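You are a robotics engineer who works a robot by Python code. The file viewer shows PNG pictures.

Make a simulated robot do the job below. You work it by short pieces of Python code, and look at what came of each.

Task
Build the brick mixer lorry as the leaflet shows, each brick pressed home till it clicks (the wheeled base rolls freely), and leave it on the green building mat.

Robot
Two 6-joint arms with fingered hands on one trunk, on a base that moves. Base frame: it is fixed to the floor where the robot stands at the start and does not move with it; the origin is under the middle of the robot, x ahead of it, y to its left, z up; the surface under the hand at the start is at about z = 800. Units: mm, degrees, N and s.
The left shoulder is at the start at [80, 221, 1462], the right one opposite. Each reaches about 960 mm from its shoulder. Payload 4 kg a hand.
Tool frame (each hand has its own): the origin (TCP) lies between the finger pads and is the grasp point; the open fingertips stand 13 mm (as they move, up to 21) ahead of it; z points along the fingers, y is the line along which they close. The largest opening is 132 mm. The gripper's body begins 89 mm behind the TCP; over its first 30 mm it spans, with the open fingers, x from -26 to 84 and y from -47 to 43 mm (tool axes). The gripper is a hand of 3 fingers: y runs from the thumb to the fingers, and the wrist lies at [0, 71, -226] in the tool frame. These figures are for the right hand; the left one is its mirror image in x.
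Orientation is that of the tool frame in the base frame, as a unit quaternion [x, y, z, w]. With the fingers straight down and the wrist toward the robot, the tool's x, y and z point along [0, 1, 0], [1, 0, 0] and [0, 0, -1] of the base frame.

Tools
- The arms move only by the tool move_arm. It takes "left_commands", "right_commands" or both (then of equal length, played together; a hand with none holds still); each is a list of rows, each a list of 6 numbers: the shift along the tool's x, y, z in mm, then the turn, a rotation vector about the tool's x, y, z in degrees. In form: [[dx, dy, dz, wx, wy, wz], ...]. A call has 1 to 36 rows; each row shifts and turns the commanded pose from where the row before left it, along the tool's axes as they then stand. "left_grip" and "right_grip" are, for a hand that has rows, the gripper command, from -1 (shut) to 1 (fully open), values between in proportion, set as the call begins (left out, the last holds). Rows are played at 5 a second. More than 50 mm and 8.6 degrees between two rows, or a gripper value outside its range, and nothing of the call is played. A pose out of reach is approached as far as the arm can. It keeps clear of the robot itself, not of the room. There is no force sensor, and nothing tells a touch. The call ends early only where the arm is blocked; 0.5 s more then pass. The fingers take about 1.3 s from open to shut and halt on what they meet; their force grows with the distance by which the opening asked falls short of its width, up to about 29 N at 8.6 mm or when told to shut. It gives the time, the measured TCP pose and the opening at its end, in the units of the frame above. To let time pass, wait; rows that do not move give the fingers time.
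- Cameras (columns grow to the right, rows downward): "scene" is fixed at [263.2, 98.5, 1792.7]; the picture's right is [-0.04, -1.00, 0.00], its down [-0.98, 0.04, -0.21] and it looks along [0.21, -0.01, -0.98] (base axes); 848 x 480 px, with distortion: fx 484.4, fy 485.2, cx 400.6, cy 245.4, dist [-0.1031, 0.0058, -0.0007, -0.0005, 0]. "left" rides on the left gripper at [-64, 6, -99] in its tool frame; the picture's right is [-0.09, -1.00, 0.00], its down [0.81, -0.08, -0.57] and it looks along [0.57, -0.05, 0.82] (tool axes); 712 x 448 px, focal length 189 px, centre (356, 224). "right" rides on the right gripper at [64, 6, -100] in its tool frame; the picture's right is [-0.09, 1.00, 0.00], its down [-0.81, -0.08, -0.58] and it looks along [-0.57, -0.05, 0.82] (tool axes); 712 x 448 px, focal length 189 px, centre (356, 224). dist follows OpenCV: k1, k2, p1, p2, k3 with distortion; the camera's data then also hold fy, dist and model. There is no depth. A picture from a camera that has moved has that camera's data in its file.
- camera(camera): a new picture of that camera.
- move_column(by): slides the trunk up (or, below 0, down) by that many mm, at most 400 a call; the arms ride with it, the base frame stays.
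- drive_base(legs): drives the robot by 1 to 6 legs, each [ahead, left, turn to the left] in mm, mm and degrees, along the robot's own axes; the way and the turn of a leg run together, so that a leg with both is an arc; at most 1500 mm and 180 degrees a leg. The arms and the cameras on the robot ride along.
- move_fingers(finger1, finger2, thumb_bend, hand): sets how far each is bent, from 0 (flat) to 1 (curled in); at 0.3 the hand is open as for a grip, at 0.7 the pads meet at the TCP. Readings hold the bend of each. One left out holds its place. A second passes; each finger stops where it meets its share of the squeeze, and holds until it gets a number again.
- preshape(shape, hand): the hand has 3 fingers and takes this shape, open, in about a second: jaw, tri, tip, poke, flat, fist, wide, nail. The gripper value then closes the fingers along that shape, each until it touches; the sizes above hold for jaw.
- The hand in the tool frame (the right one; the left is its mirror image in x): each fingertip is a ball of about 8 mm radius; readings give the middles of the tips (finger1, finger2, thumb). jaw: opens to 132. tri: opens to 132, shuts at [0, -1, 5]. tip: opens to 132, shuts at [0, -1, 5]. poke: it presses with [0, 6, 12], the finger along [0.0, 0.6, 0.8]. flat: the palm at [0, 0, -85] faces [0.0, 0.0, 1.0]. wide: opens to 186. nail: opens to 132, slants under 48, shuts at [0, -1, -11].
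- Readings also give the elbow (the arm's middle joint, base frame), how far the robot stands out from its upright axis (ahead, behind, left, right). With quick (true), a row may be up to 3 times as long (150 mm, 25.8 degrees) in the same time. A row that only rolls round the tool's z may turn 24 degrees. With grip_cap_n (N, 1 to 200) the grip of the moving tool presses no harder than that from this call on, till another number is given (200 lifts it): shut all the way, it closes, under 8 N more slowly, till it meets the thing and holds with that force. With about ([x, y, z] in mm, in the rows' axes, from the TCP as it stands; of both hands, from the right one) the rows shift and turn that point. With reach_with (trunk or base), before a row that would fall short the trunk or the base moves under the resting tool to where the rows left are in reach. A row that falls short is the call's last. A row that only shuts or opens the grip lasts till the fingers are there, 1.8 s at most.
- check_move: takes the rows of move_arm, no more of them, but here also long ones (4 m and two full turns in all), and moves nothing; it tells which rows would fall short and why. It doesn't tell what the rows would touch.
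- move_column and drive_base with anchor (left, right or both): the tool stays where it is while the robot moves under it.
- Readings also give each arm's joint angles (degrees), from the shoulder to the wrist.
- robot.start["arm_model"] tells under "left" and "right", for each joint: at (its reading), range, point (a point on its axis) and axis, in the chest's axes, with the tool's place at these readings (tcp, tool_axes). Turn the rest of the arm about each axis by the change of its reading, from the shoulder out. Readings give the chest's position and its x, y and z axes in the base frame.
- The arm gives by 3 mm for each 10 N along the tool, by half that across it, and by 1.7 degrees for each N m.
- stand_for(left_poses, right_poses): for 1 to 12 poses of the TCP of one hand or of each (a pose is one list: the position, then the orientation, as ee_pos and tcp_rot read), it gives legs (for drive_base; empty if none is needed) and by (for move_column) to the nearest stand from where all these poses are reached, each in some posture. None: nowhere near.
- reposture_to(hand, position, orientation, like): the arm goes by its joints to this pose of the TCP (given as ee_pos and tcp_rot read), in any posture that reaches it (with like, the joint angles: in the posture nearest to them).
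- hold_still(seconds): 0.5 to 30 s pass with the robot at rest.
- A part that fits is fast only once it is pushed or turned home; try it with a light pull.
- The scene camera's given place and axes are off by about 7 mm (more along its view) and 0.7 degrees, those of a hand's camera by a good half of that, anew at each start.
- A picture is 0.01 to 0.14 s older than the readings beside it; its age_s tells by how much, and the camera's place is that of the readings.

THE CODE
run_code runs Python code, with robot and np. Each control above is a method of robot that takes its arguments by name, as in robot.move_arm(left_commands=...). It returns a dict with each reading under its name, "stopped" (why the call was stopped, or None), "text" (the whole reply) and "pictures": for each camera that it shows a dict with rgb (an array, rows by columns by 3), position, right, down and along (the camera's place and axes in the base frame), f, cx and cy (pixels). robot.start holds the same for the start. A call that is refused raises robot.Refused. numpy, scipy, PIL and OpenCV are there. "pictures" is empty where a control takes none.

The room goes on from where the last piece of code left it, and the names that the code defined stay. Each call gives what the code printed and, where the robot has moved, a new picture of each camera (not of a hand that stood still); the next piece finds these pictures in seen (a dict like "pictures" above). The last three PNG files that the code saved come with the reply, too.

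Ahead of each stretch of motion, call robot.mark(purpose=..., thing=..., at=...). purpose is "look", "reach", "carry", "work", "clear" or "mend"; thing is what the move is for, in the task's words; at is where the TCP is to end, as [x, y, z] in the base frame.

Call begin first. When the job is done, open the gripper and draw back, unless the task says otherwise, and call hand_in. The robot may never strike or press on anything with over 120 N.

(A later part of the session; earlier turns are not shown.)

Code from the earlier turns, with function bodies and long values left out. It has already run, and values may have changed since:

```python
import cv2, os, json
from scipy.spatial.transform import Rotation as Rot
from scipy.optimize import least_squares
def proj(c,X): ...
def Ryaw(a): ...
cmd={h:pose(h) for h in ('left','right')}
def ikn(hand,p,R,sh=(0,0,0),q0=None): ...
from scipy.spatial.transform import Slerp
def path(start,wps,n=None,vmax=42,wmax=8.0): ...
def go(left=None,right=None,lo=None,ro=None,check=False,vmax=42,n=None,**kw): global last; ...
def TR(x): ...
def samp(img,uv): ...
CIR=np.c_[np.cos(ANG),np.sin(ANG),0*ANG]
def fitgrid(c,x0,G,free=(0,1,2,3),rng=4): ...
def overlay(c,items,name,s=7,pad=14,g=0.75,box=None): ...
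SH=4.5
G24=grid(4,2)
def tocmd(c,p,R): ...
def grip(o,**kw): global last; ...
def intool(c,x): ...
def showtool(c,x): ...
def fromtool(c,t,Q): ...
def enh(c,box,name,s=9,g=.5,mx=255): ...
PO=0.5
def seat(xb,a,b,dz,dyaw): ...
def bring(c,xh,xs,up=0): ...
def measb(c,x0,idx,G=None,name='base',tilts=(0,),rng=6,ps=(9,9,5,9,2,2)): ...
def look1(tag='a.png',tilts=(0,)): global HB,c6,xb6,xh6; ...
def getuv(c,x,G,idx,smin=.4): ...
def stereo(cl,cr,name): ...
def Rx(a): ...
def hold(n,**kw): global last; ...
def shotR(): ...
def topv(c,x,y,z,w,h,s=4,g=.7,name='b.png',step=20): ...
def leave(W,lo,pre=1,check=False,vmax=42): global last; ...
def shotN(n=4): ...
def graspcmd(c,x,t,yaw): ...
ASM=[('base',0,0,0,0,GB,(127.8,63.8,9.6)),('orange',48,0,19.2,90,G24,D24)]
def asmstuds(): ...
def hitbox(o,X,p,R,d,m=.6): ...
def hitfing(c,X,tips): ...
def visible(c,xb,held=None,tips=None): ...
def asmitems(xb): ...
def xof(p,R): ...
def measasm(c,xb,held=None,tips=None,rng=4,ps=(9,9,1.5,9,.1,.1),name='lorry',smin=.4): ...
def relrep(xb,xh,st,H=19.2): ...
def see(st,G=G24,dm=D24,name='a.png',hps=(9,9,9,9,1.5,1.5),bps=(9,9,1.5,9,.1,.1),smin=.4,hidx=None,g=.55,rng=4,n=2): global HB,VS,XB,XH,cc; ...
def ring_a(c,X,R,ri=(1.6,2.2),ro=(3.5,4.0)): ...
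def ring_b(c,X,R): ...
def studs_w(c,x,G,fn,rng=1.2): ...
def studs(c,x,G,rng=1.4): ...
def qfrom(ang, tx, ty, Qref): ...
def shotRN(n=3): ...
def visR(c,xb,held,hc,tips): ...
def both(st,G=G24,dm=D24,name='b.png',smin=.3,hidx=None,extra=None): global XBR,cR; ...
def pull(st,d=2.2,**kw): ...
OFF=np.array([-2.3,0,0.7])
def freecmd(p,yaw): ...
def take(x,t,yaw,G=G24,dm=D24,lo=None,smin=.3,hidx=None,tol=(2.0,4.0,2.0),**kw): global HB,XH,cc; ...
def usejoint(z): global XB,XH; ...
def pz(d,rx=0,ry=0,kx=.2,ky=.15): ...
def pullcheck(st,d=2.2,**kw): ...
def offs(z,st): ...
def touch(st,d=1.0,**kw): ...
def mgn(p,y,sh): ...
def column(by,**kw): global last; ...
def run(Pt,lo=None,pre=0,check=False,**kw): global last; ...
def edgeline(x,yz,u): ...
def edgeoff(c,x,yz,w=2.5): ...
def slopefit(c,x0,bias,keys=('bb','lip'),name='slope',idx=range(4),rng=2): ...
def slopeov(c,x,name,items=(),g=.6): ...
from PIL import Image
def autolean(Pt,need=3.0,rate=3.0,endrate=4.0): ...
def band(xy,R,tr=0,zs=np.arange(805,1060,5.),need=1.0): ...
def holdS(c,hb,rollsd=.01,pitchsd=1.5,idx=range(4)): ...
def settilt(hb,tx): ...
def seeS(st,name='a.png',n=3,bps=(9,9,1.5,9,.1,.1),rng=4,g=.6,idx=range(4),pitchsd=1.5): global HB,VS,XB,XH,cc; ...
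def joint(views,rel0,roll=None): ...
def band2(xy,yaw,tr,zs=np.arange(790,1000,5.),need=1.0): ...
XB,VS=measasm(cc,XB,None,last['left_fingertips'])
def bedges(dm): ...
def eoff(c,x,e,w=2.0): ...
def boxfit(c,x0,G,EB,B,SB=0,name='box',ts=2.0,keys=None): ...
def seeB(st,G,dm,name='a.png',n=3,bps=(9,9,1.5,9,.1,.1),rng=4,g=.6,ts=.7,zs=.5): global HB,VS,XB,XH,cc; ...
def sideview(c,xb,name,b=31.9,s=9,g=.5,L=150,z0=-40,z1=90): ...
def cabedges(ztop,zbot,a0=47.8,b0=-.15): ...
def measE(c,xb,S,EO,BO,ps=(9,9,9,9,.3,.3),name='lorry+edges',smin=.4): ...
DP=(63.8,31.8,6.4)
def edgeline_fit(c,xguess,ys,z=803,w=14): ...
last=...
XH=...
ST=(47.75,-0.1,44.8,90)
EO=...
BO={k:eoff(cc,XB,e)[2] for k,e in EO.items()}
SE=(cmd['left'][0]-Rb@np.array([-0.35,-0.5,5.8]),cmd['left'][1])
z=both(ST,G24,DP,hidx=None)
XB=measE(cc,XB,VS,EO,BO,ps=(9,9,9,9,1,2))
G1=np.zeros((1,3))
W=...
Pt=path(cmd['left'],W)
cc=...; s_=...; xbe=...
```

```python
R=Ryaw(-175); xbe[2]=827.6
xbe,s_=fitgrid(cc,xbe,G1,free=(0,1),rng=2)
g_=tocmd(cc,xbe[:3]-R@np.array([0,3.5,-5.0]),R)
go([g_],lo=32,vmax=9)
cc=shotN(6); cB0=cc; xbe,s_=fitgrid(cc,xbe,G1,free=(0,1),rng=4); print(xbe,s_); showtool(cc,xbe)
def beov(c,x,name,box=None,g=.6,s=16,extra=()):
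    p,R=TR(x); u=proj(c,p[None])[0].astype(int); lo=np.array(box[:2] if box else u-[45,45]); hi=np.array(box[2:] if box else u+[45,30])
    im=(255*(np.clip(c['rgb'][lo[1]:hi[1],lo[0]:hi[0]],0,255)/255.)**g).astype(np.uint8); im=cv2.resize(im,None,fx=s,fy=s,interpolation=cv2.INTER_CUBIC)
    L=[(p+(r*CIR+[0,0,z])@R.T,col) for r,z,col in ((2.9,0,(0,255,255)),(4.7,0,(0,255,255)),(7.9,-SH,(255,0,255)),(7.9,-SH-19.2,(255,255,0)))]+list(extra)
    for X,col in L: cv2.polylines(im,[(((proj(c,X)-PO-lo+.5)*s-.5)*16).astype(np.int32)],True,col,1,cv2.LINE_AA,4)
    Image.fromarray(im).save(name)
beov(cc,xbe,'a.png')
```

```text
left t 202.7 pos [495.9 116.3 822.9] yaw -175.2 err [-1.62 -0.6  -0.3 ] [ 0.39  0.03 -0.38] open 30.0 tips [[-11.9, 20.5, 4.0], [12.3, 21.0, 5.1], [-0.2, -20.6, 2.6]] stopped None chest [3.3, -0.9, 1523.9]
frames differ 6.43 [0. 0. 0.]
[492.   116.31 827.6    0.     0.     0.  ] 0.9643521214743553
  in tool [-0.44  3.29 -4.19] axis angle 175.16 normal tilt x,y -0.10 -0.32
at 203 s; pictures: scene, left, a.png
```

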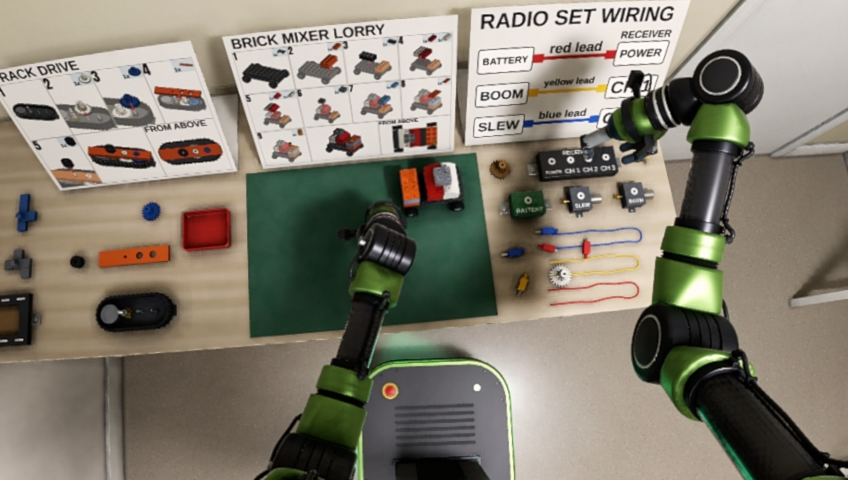

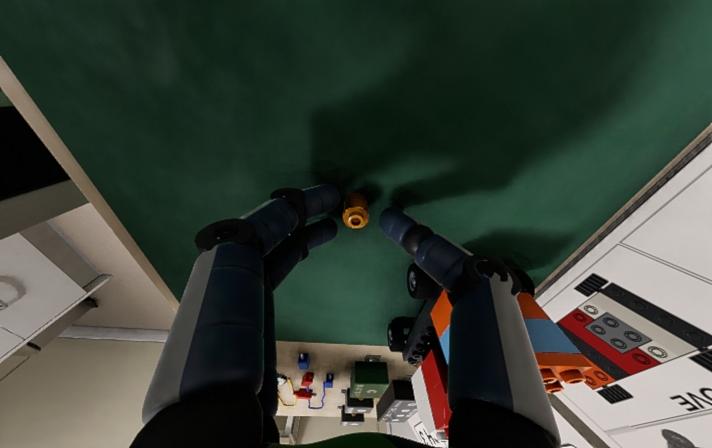

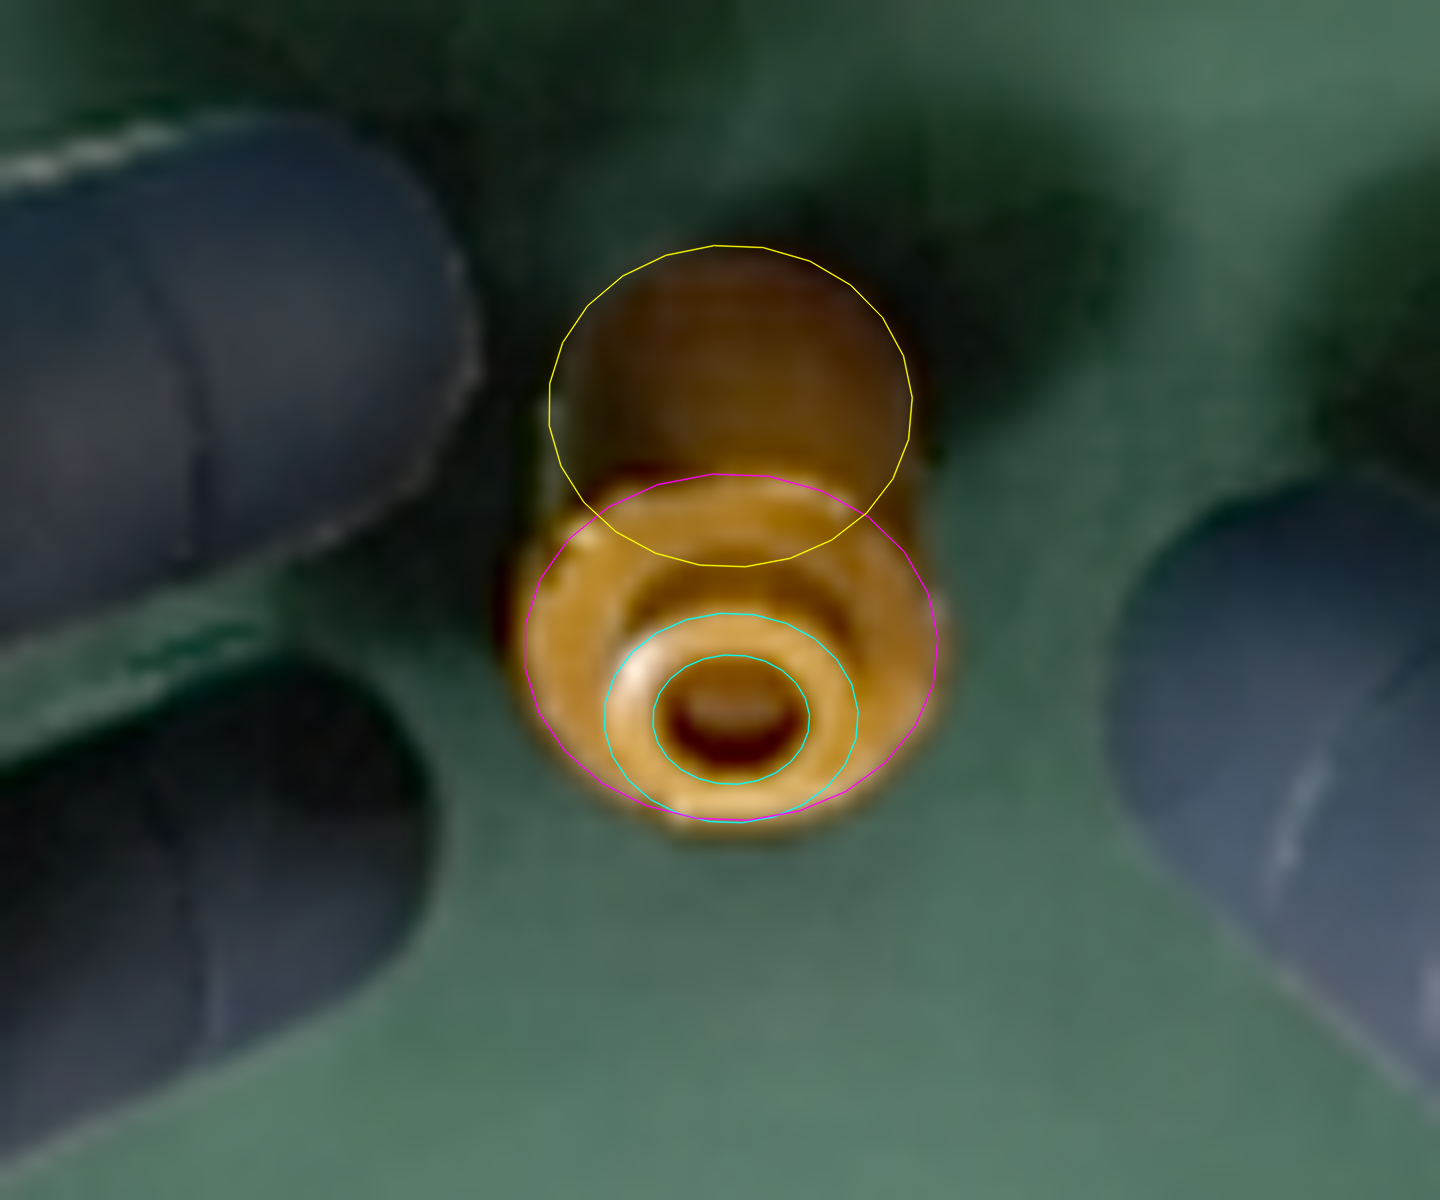

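```python
xbe0=xbe.copy()
grip(0,grip_cap_n=14)
cc=shotN(6); cB1=cc; xbe,s_=fitgrid(cc,xbe,G1,free=(0,1),rng=3); print(xbe,s_); showtool(cc,xbe)
beov(cc,xbe,'a.png',g=.5)
```

```text
left t 204.4 pos [495.8 116.3 822.8] yaw -175.2 err [-1.72 -0.6  -0.4 ] [ 0.22  0.02 -0.38] open 7.0 tips [[-12.2, 12.8, 4.6], [12.0, 9.3, 4.1], [0.3, -8.9, 2.9]] stopped None chest [3.4, -0.9, 1523.8]
frames differ 0.88 [0. 0. 0.]
[488.1  115.69 827.6    0.     0.     0.  ] 0.9252056033837933
  in tool [-0.16  7.12 -4.4 ] axis angle 175.15 normal tilt x,y -0.08 -0.31
at 204 s; pictures: scene, left, a.png
```

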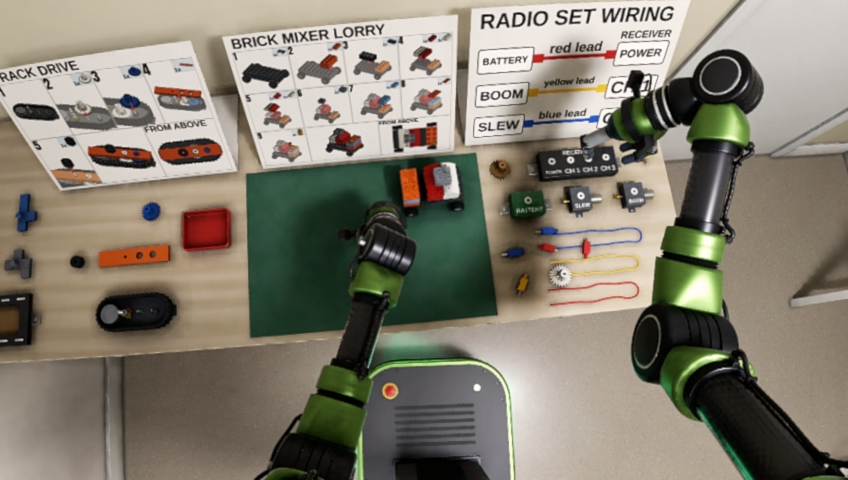

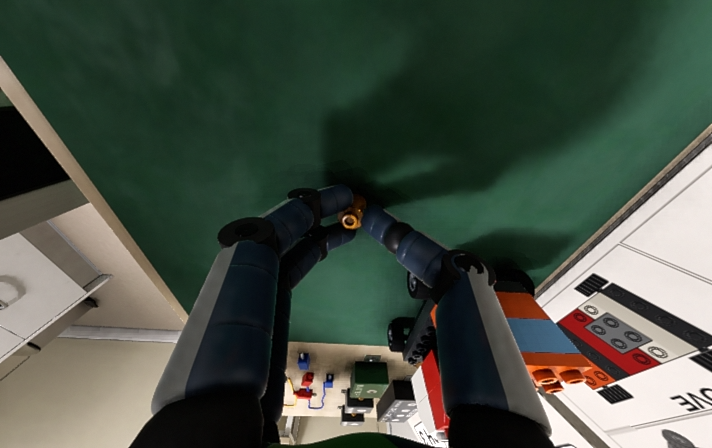

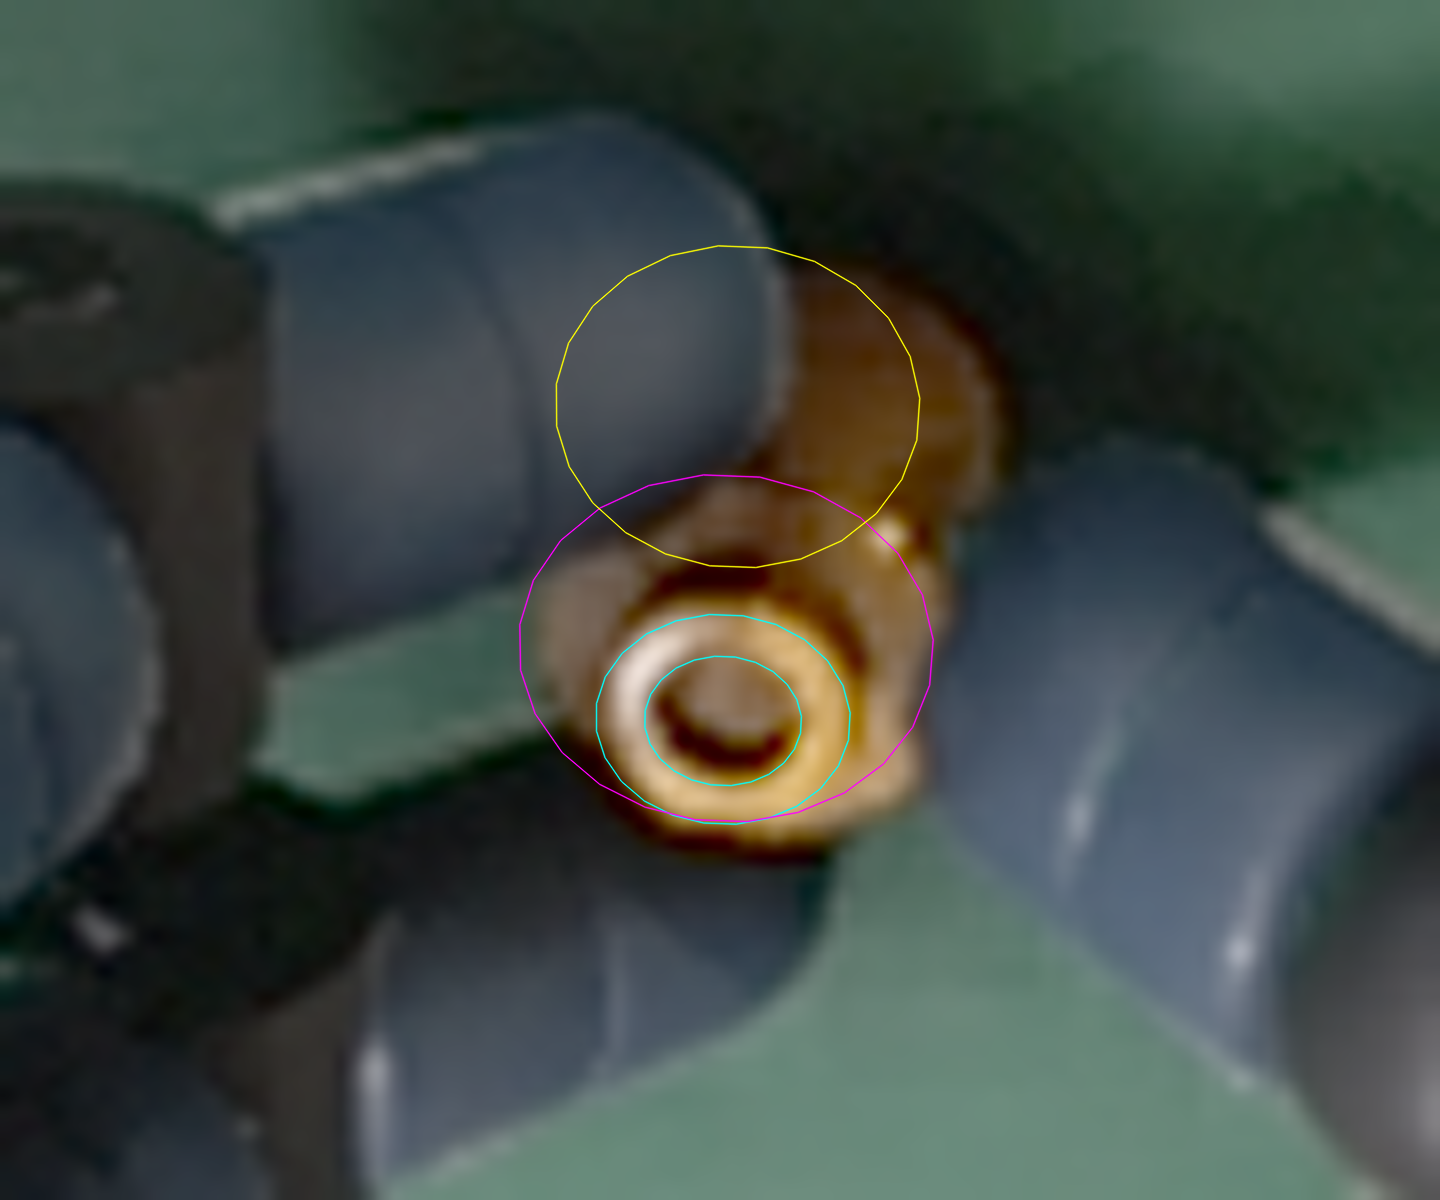

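```python
robot.mark(purpose='carry',thing='amber beacon',at=[618,73,901])
p0,R0=cmd['left']
go([(p0+[0,0,12],R0)],n=2)
cc=shotN(6); cB2=cc; xbe=fromtool(cc,*intool(cB1,xbe)); xbe,s_=fitgrid(cc,xbe,G1,free=(0,1),rng=3); print(xbe,s_); showtool(cc,xbe)
beov(cc,xbe,'a.png',g=.5)
```

```text
left t 205.3 pos [495.8 117.8 835.8] yaw -175.2 err [-1.72  0.9   0.6 ] [ 0.22  0.02 -0.38] open 6.6 tips [[-12.2, 12.8, 4.6], [12.0, 9.3, 4.1], [0.3, -8.9, 2.9]] stopped None chest [3.3, -0.9, 1523.9]
frames differ 4.09 [0. 0. 0.]
[487.89 116.3  839.12  -0.08  -0.03   0.17] 0.9450356699692118
  in tool [-0.12  7.07 -4.4 ] axis angle 175.15 normal tilt x,y -0.08 -0.31
at 205 s; pictures: scene, left, a.png
```

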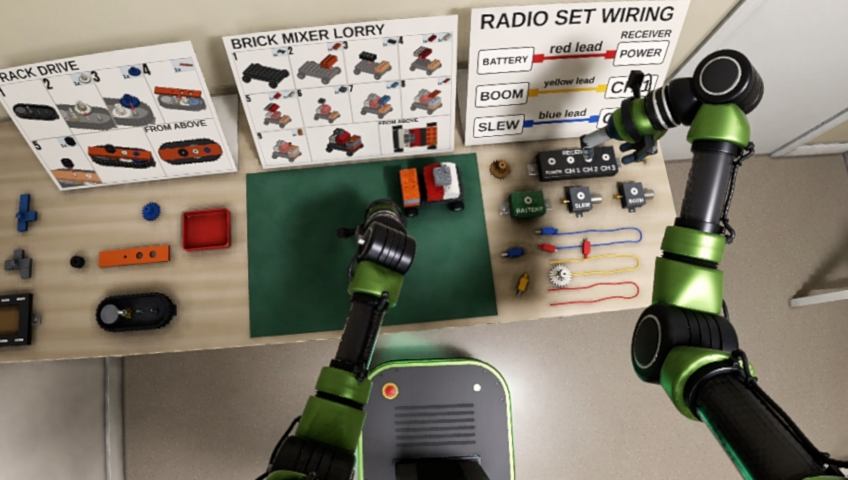

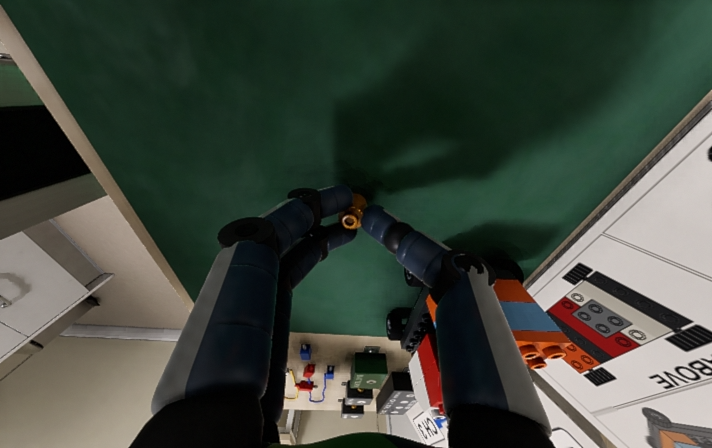

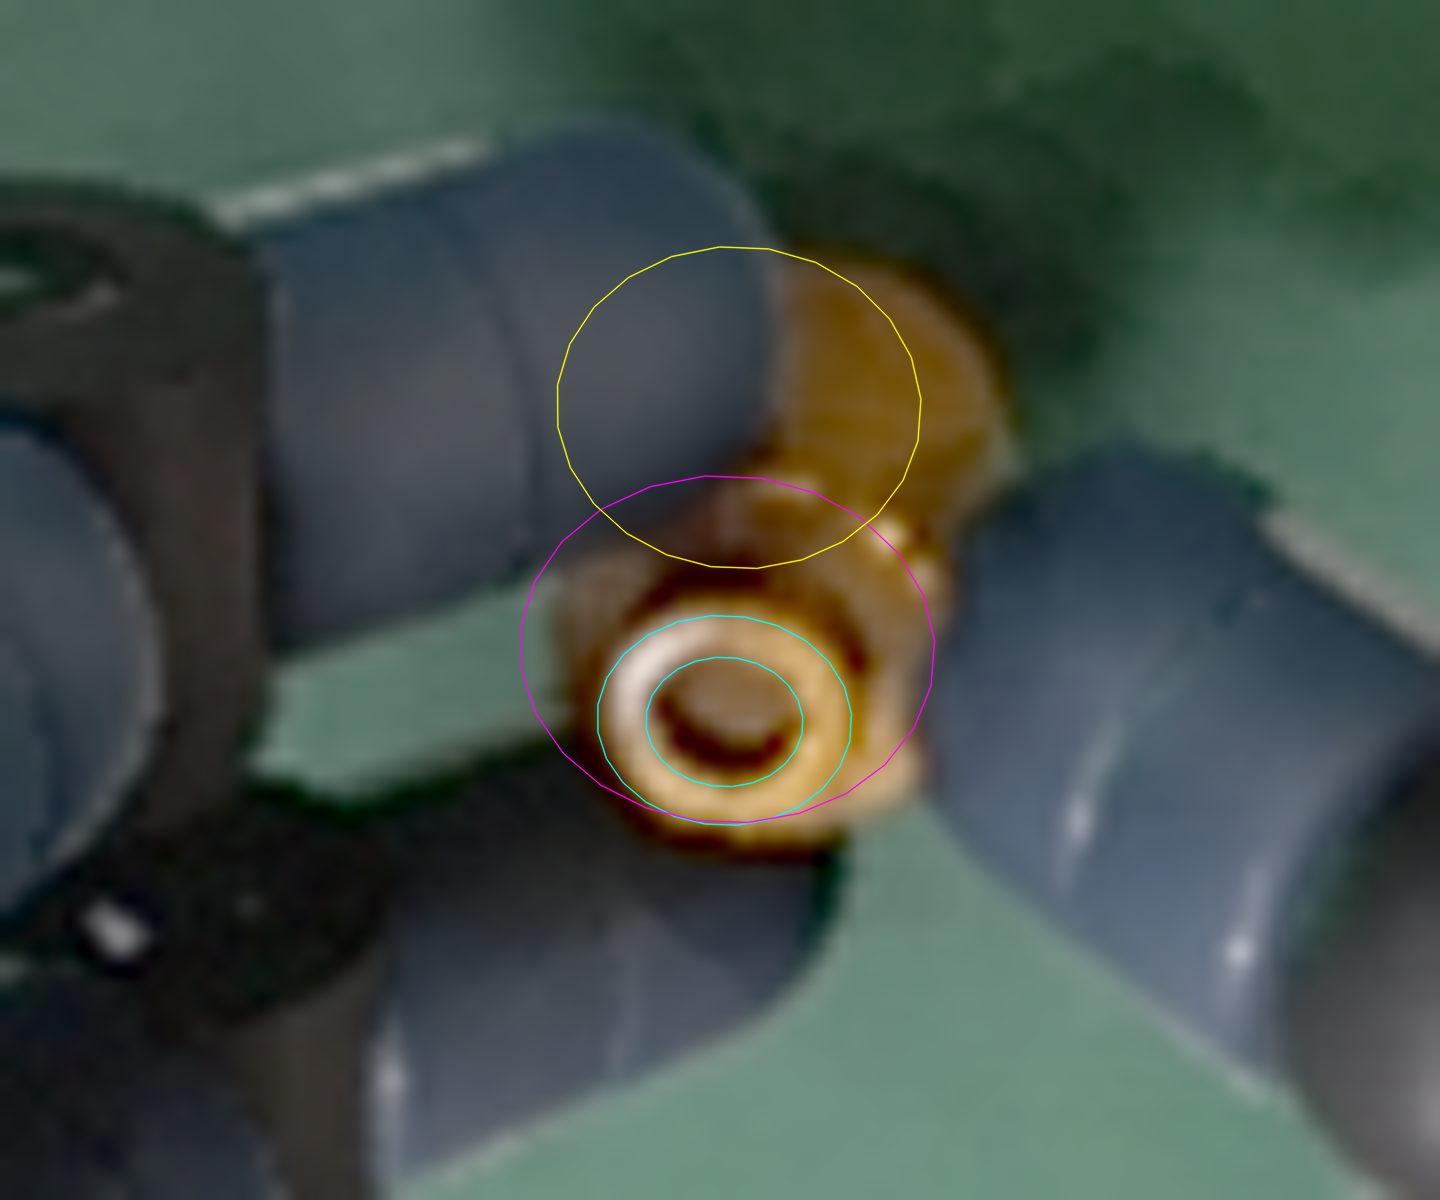

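```python
def rimpts(c,x,angs,z=-23.7,r=7.9,w=2.5,chan=None):
    """angs: image directions in degrees (0=right, 90=up); returns found points, normals, offsets"""
    p,R=TR(x); th=np.radians(np.arange(0,360,1.)); X=p+np.c_[r*np.cos(th),r*np.sin(th),np.full(360,z)]@R.T; uv=proj(c,X)
    t=np.roll(uv,-1,0)-np.roll(uv,1,0); n=np.c_[t[:,1],-t[:,0]]; n/=np.linalg.norm(n,axis=1)[:,None]; n*=np.sign(((uv-uv.mean(0))*n).sum(1))[:,None]
    an=np.degrees(np.arctan2(-n[:,1],n[:,0])); out=[]
    for a in angs:
        i=np.argmin(np.abs((an-a+180)%360-180)); J=(i+np.arange(-8,9,2))%360; s=np.arange(-w-1,w+1.01,.1)
        pr=np.array([[samp(c['rgb'][...,k].astype(float),uv[J]+a_*n[J]).mean() for k in range(3)] for a_ in s])
        if chan is None: g=np.linalg.norm(pr[14:]-pr[:-14],axis=1)
        else: g=np.clip(-(pr[14:]-pr[:-14])@np.array(chan,float),0,None)
        sm=s[7:-7]; wt=np.clip(g-.6*g.max(),0,None); o=(wt@sm)/(wt.sum()+1e-9); out.append((uv[i]+o*n[i],n[i],o,g.max(),th[i]))
    return out
ANGS=[5,20,35,50,65,80,95]
for ch in (None,(1,-1,0),(1,0,-1)):
    print(ch,'upright',[round(e[2],2) for e in rimpts(cB0,xbe0,ANGS+[110,130,150,170],chan=ch)])
def befit(c,x0,angs=ANGS,bias=0.,chan=(1,0,-1),zsd=.01,name='beacon'):
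    x=x0.copy()
    for it in range(3):
        uv,S=studs(c,x,G1); E_=rimpts(c,x,angs,chan=chan)
        def res(v):
            y=np.r_[v[:3],x0[3],v[3:]]; p,R=TR(y); r=[((proj(c,p[None])-uv)/.1).ravel()]
            for e,b in zip(E_,np.broadcast_to(bias,len(E_))):
                q=proj(c,(p+R@np.array([7.9*np.cos(e[4]),7.9*np.sin(e[4]),-23.7]))[None])[0]; r.append([((e[0]-q)@e[1]-b)/.25])
            return np.concatenate(r+[[(v[2]-x0[2])/zsd],(v[3:]-x0[4:])/10])
        r=least_squares(res,np.r_[x[:3],x[4:]],loss='soft_l1',f_scale=1.5); x=np.r_[r.x[:3],x0[3],r.x[3:]]
    print(name,x,'sd',np.sqrt(np.diag(np.linalg.inv(r.jac.T@r.jac))),'res',r.fun[2:-3]*.25,'S',S); return x
BB=np.array([e[2] for e in rimpts(cB0,xbe0,ANGS,chan=(1,0,-1))])
x=xbe.copy(); x[2]+=0.7; x[3]=0; x[4:]=[0,-9]; x,_=fitgrid(cc,x,G1,free=(0,1),rng=1)
XH=befit(cc,x,bias=BB); showtool(cc,XH); HB=intool(cc,XH); beov(cc,XH,'a.png',g=.5)
XH2=befit(cc,x,bias=0.); showtool(cc,XH2)
```

```text
None upright [np.float64(0.01), np.float64(-0.18), np.float64(-0.55), np.float64(-0.57), np.float64(-0.65), np.float64(-0.65), np.float64(-0.83), np.float64(-0.36), np.float64(-0.66), np.float64(-0.1), np.float64(-0.03)]
(1, -1, 0) upright [np.float64(-0.14), np.float64(-0.6), np.float64(-0.66), np.float64(-0.62), np.float64(-0.48), np.float64(-0.43), np.float64(-0.42), np.float64(-0.35), np.float64(-0.66), np.float64(-0.67), np.float64(-1.35)]
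(1, 0, -1) upright [np.float64(-0.27), np.float64(-0.63), np.float64(-0.78), np.float64(-0.82), np.float64(-0.87), np.float64(-0.64), np.float64(-0.61), np.float64(-0.43), np.float64(-0.59), np.float64(-0.4), np.float64(-0.24)]
beacon [487.8  116.96 839.82   0.     0.22  -8.93] sd [0.06 0.07 0.01 0.35 0.39] res [-0.19  0.03  0.11  0.04  0.13 -0.13 -0.08] S [1.16]
  in tool [-0.78  7.1  -5.1 ] axis angle 175.22 normal tilt x,y -0.59 8.75
beacon [487.8  116.95 839.82   0.    -1.31  -8.63] sd [0.06 0.07 0.01 0.33 0.36] res [ 0.02 -0.02  0.02 -0.04  0.02 -0.02  0.02] S [1.16]
  in tool [-0.77  7.1  -5.1 ] axis angle 175.34 normal tilt x,y -2.09 8.33
at 205 s; pictures: a.png
```

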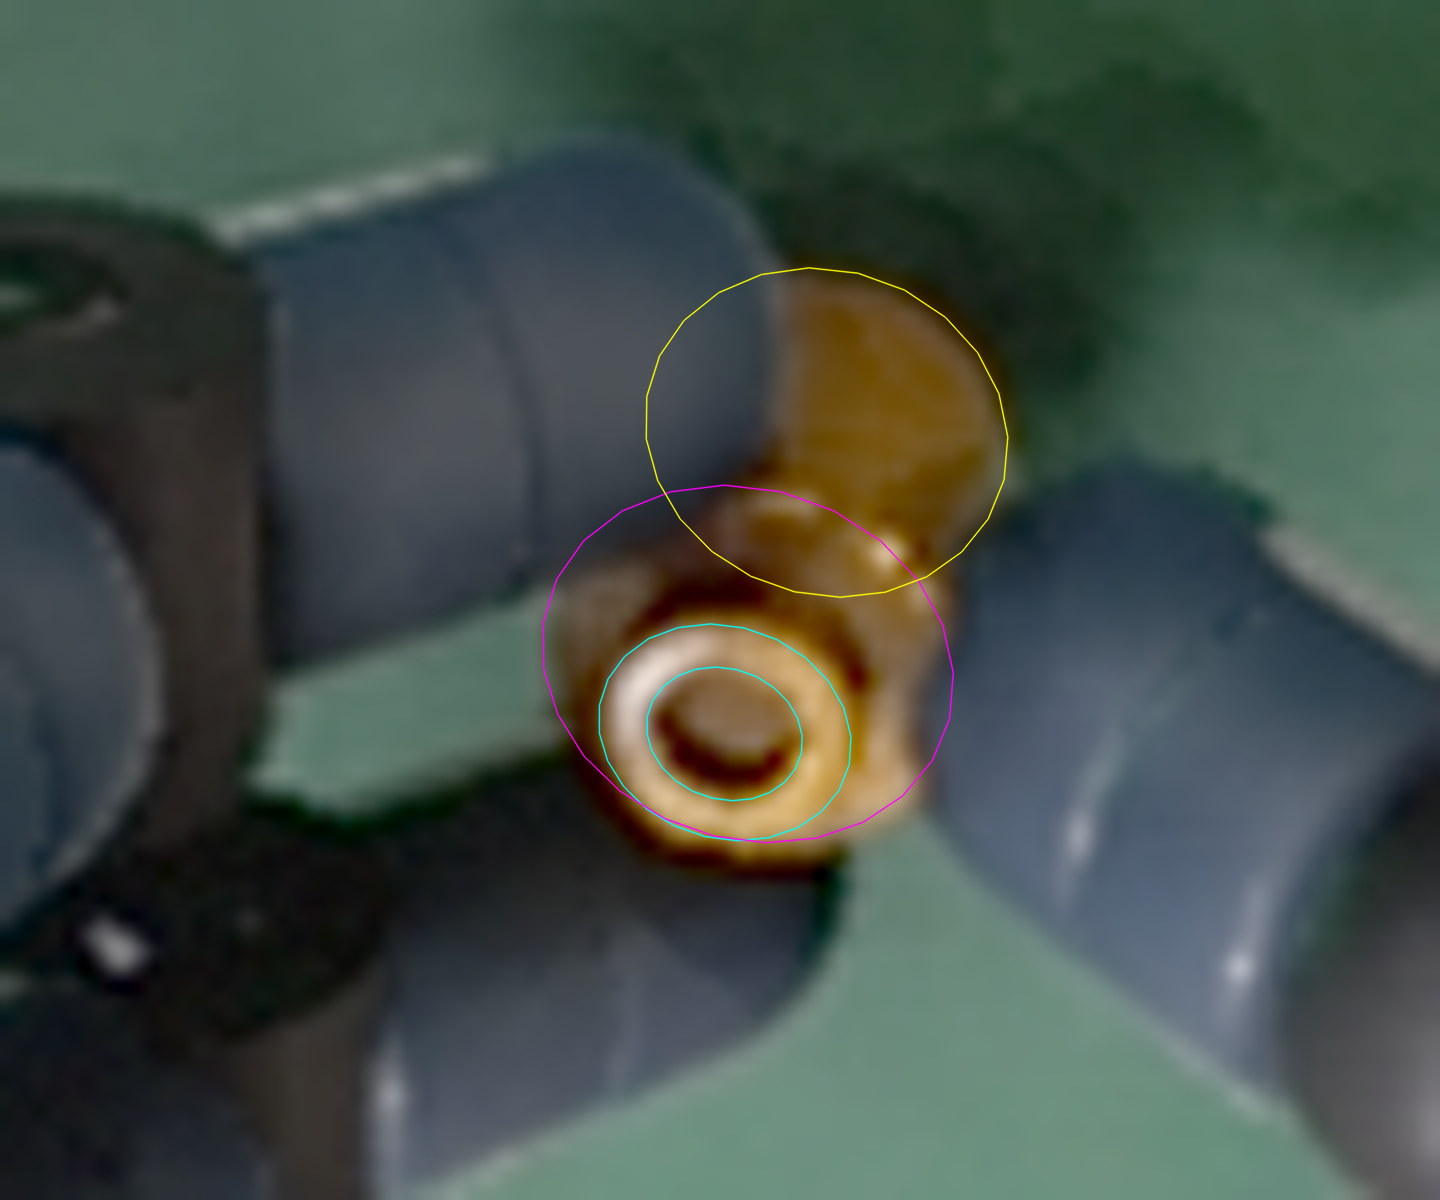

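```python
from PIL import Image
sc=robot.camera(camera='scene')['pictures']['scene']
Image.fromarray(sc['rgb'].astype(np.uint8)).resize((1696,960),Image.LANCZOS).save('s.png')
cc=shotN(3)
Image.fromarray(np.clip(cc['rgb'],0,255).astype(np.uint8)).resize((1424,896),Image.LANCZOS).save('l.png')
cR=shotRN(3)
Image.fromarray(np.clip(cR['rgb'],0,255).astype(np.uint8)).resize((1424,896),Image.LANCZOS).save('r.png')
```

```text
frames differ 4.77 [0. 0. 0.]
at 205 s; pictures: s.png, l.png, r.png
```

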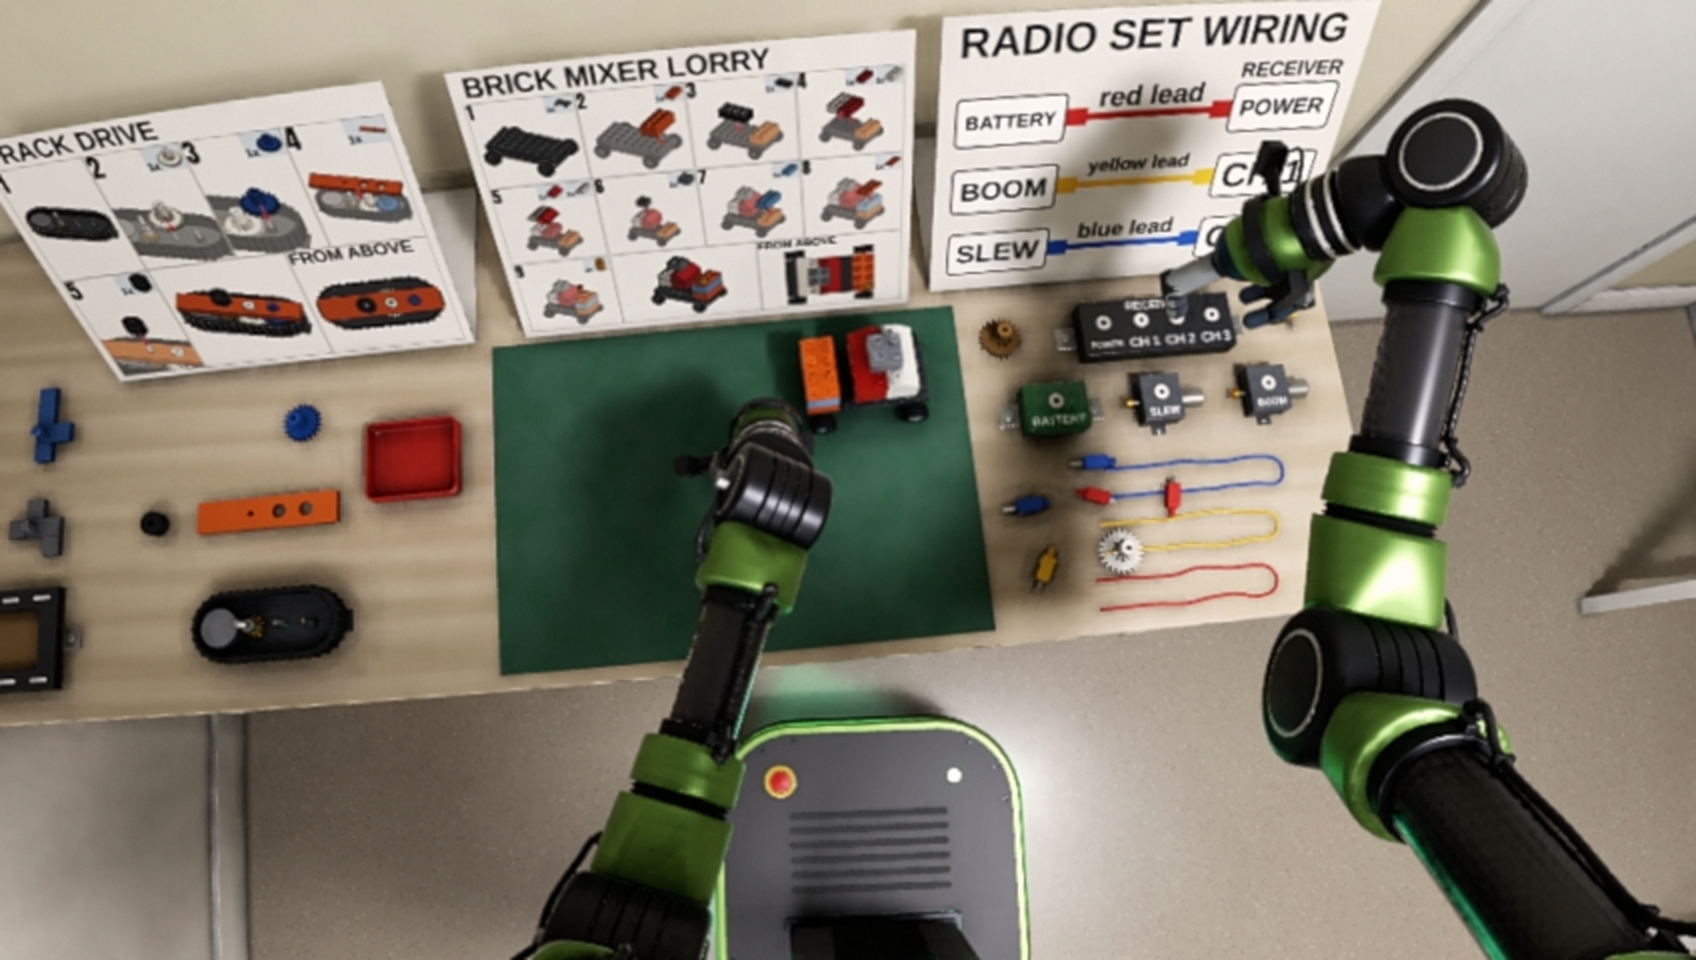

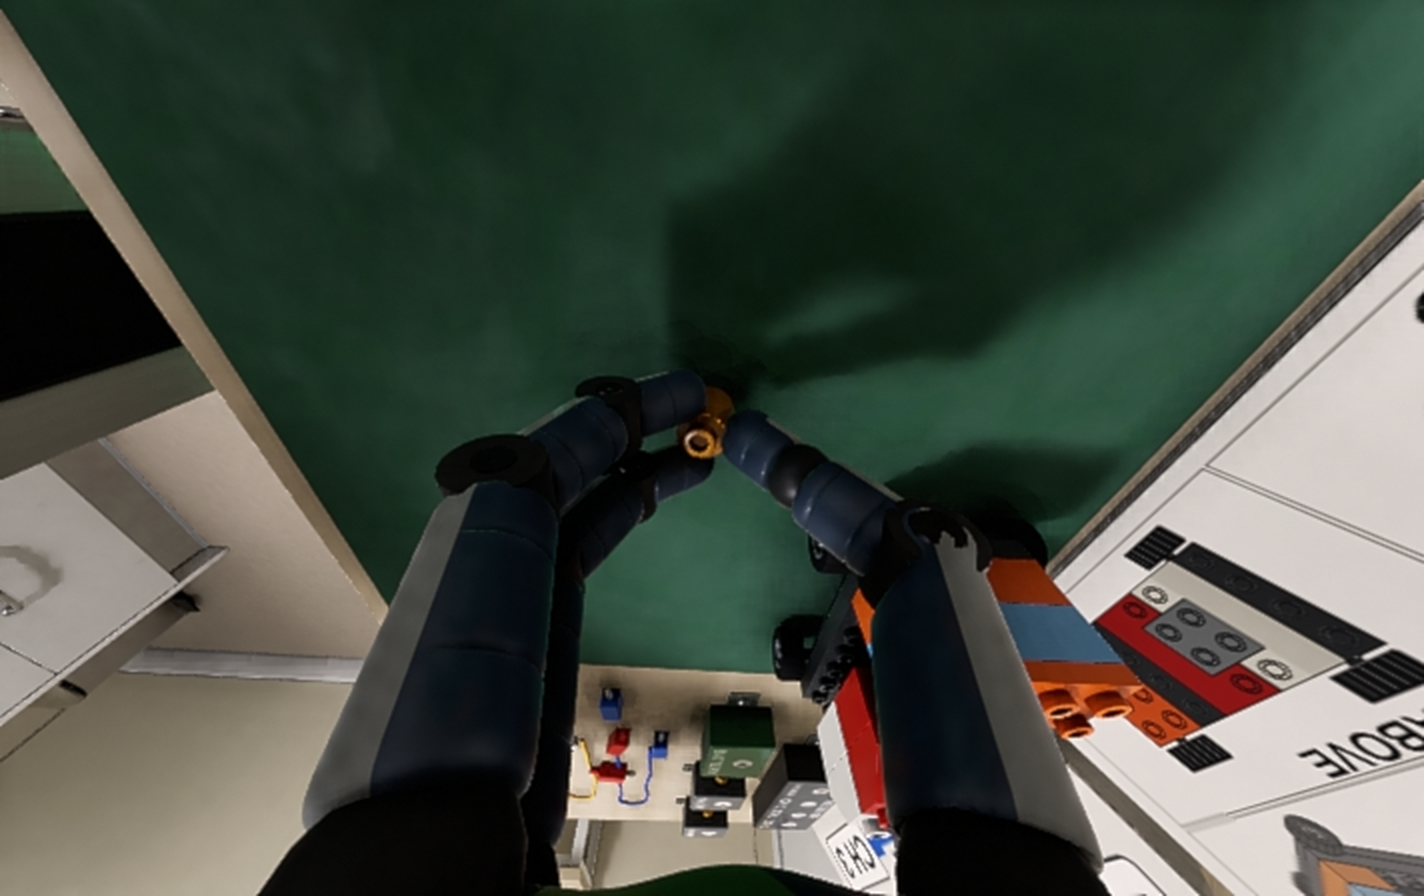

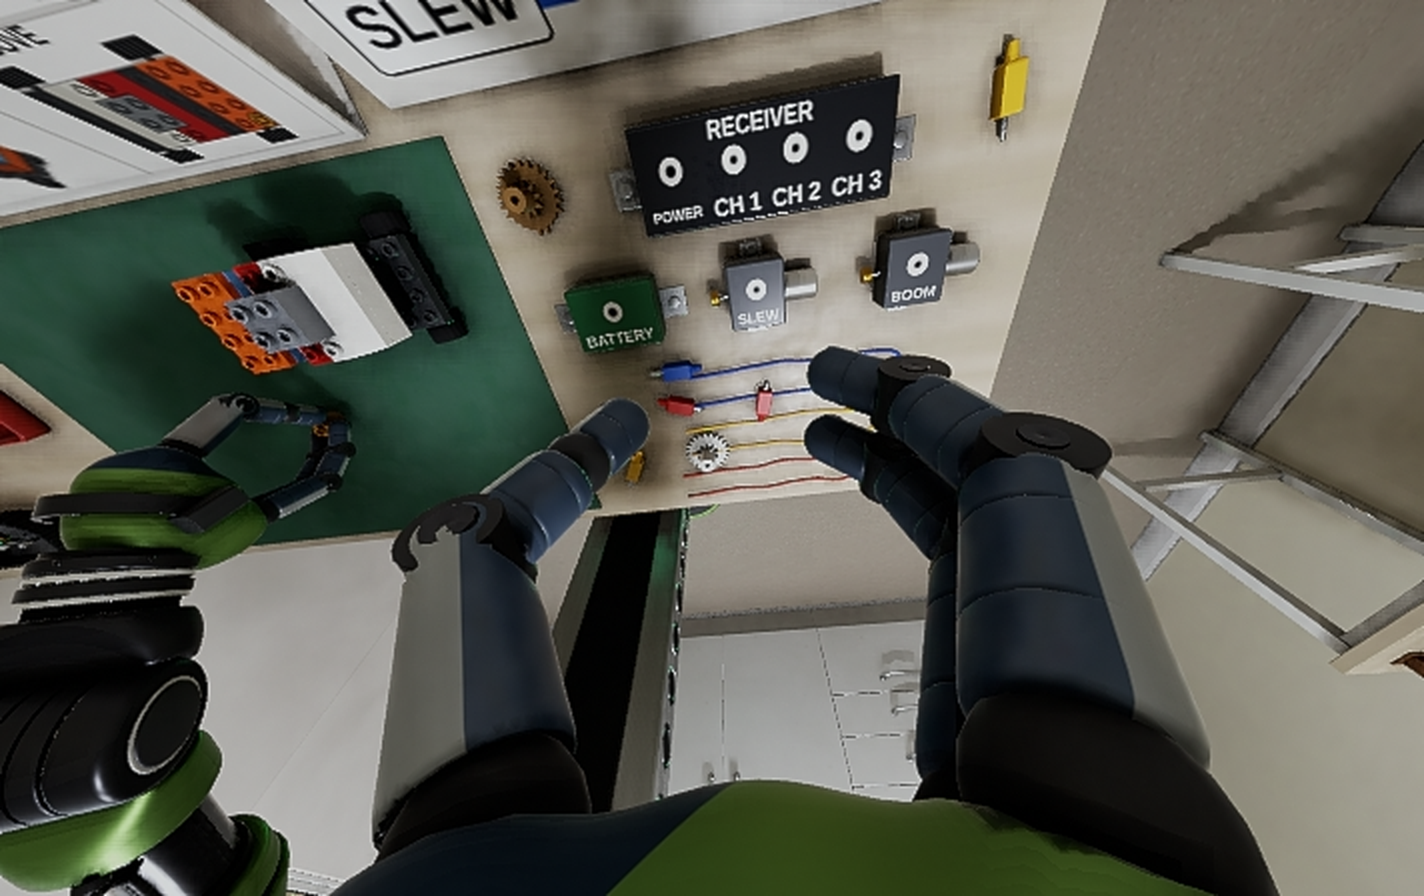

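```python
XB=np.array([600.5,16.5,841.3,95.4,0,0]); ST=(55.65,-24.05,63.8,0)
xs=seat(XB,*ST); xs[3]=XH[3]; print('seat',xs)
T=bring(cc,XH,xs,up=25); print(T, cmd['left'])
print(last['left_fingertips'], last['left_joint angles'])
p0,R0=cmd['left']
mid1=(p0+[10,-2,50],Slerp([0,1],Rot.from_matrix([R0,T[1]]))(.3).as_matrix())
mid2=(np.r_[p0[:2]*.45+T[0][:2]*.55,T[0][2]+6],Slerp([0,1],Rot.from_matrix([R0,T[1]]))(.75).as_matrix())
Pt=path(cmd['left'],[mid1,mid2,T],vmax=22)
for p,R in Pt: print(p,R[:,2])
run(Pt,check=True)
q=np.array(last['left_joint angles'],float)
for p,R in Pt:
    q,e,mg=ikn('left',p+OFF,R,q0=q); print(q.round(0),round(e,2))
```

```text
seat [619.21  74.17 905.1    0.  ]
(array([628.05,  74.08, 924.43]), array([[ 0.09, -0.98, -0.15],
       [-1.  , -0.09, -0.  ],
       [-0.01,  0.15, -0.99]])) (array([497.52, 116.9 , 835.2 ]), array([[ 0.09, -1.  ,  0.  ],
       [-1.  , -0.09, -0.  ],
       [ 0.  , -0.  , -1.  ]]))
[[-12.2, 12.8, 4.6], [12.0, 9.3, 4.1], [0.3, -8.9, 2.9]] [-17.9, -1.8, 0.0, 83.5, -20.7, -45.5, -147.6]
[498.16 116.78 847.6 ] [-0.01 -0.   -1.  ]
[502.45 115.95 870.25] [-0.03 -0.   -1.  ]
[509.02 114.52 888.43] [-0.05 -0.   -1.  ]
[522.01 110.26 905.55] [-0.07 -0.   -1.  ]
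[540.88 103.46 920.64] [-0.09 -0.   -1.  ]
[561.54  96.03 929.53] [-0.11 -0.   -0.99]
[581.06  89.4  930.37] [-0.12 -0.   -0.99]
[601.69  82.61 929.31] [-0.14 -0.   -0.99]
[619.09  76.96 926.65] [-0.15 -0.   -0.99]
[628.05  74.08 924.43] [-0.15 -0.   -0.99]
10 rows, max turn 1.1629140494131958 every row is in reach
left fingertips at the last pose, as now bent (base frame): [[611.0, 84.0, 922.0], [617.0, 61.0, 922.0], [634.0, 74.0, 920.0]]
[ -17.   -1.    0.   85.  -19.  -48. -149.] 0.0
[ -17.   -1.    0.   88.  -17.  -53. -152.] 0.0
[ -17.    1.    0.   90.  -16.  -57. -154.] 0.0
[ -17.    3.    0.   90.  -15.  -60. -155.] 0.0
[ -17.    7.    0.   88.  -14.  -63. -156.] 0.0
[ -17.   11.    0.   85.  -13.  -65. -156.] 0.0
[ -16.   15.    0.   80.  -13.  -64. -156.] 0.0
[ -16.   19.    0.   74.  -13.  -63. -156.] 0.0
[ -16.   23.    0.   68.  -13.  -62. -155.] 0.0
[ -16.   25.    0.   64.  -13.  -61. -155.] 0.0
at 205 s; pictures: scene
```

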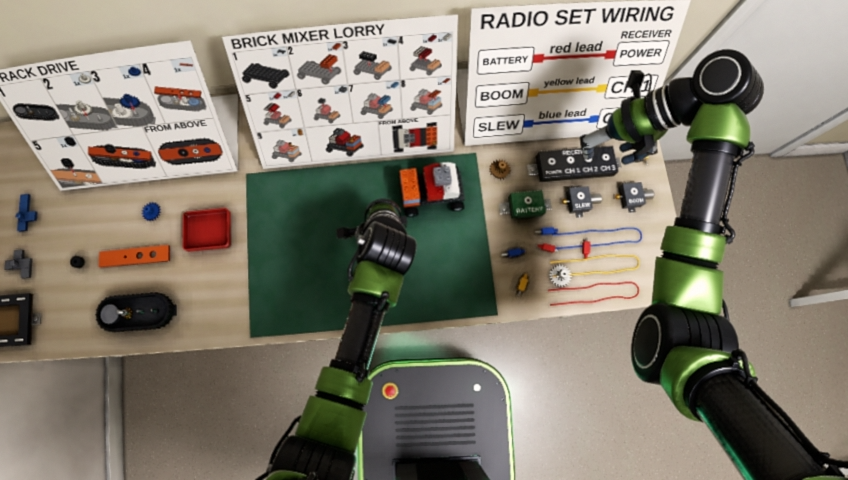

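```python
robot.mark(purpose='carry',thing='amber round beacon brick',at=[626,74,900])
run(Pt)
cc=shotN(4)
XH=fromtool(cc,*HB); print('pred',XH)
XB,VS=measasm(cc,XB,(XH,(15.8,15.8,19.2)),last['left_fingertips'])
print(len(VS))
beov(cc,XH,'b.png',box=(290,160,430,280),s=9)
overlay(cc,[(XB,VS,None)],'o.png',s=6,g=.6)
```

```text
left t 207.9 pos [625.4  73.4 924.2] yaw -175.1 err [-2.65 -0.68 -0.23] [ 0.34 -0.14 -0.39] open 6.1 tips [[-11.5, 11.6, 4.7], [13.0, 7.8, 4.1], [0.3, -8.9, 2.9]] stopped None chest [3.2, -0.5, 1524.3]
frames differ 2.48 [0. 0. 0.]
pred [620.05  72.71 931.09   0.04   0.07  -0.1 ]
lorry [600.73  16.39 841.63  95.38   0.02  -0.02] sd [0.17 0.23 0.25 0.15 0.1  0.1 ] n 4 score 0.75 rms 0.16
4
at 208 s; pictures: scene, left, b.png, o.png
```

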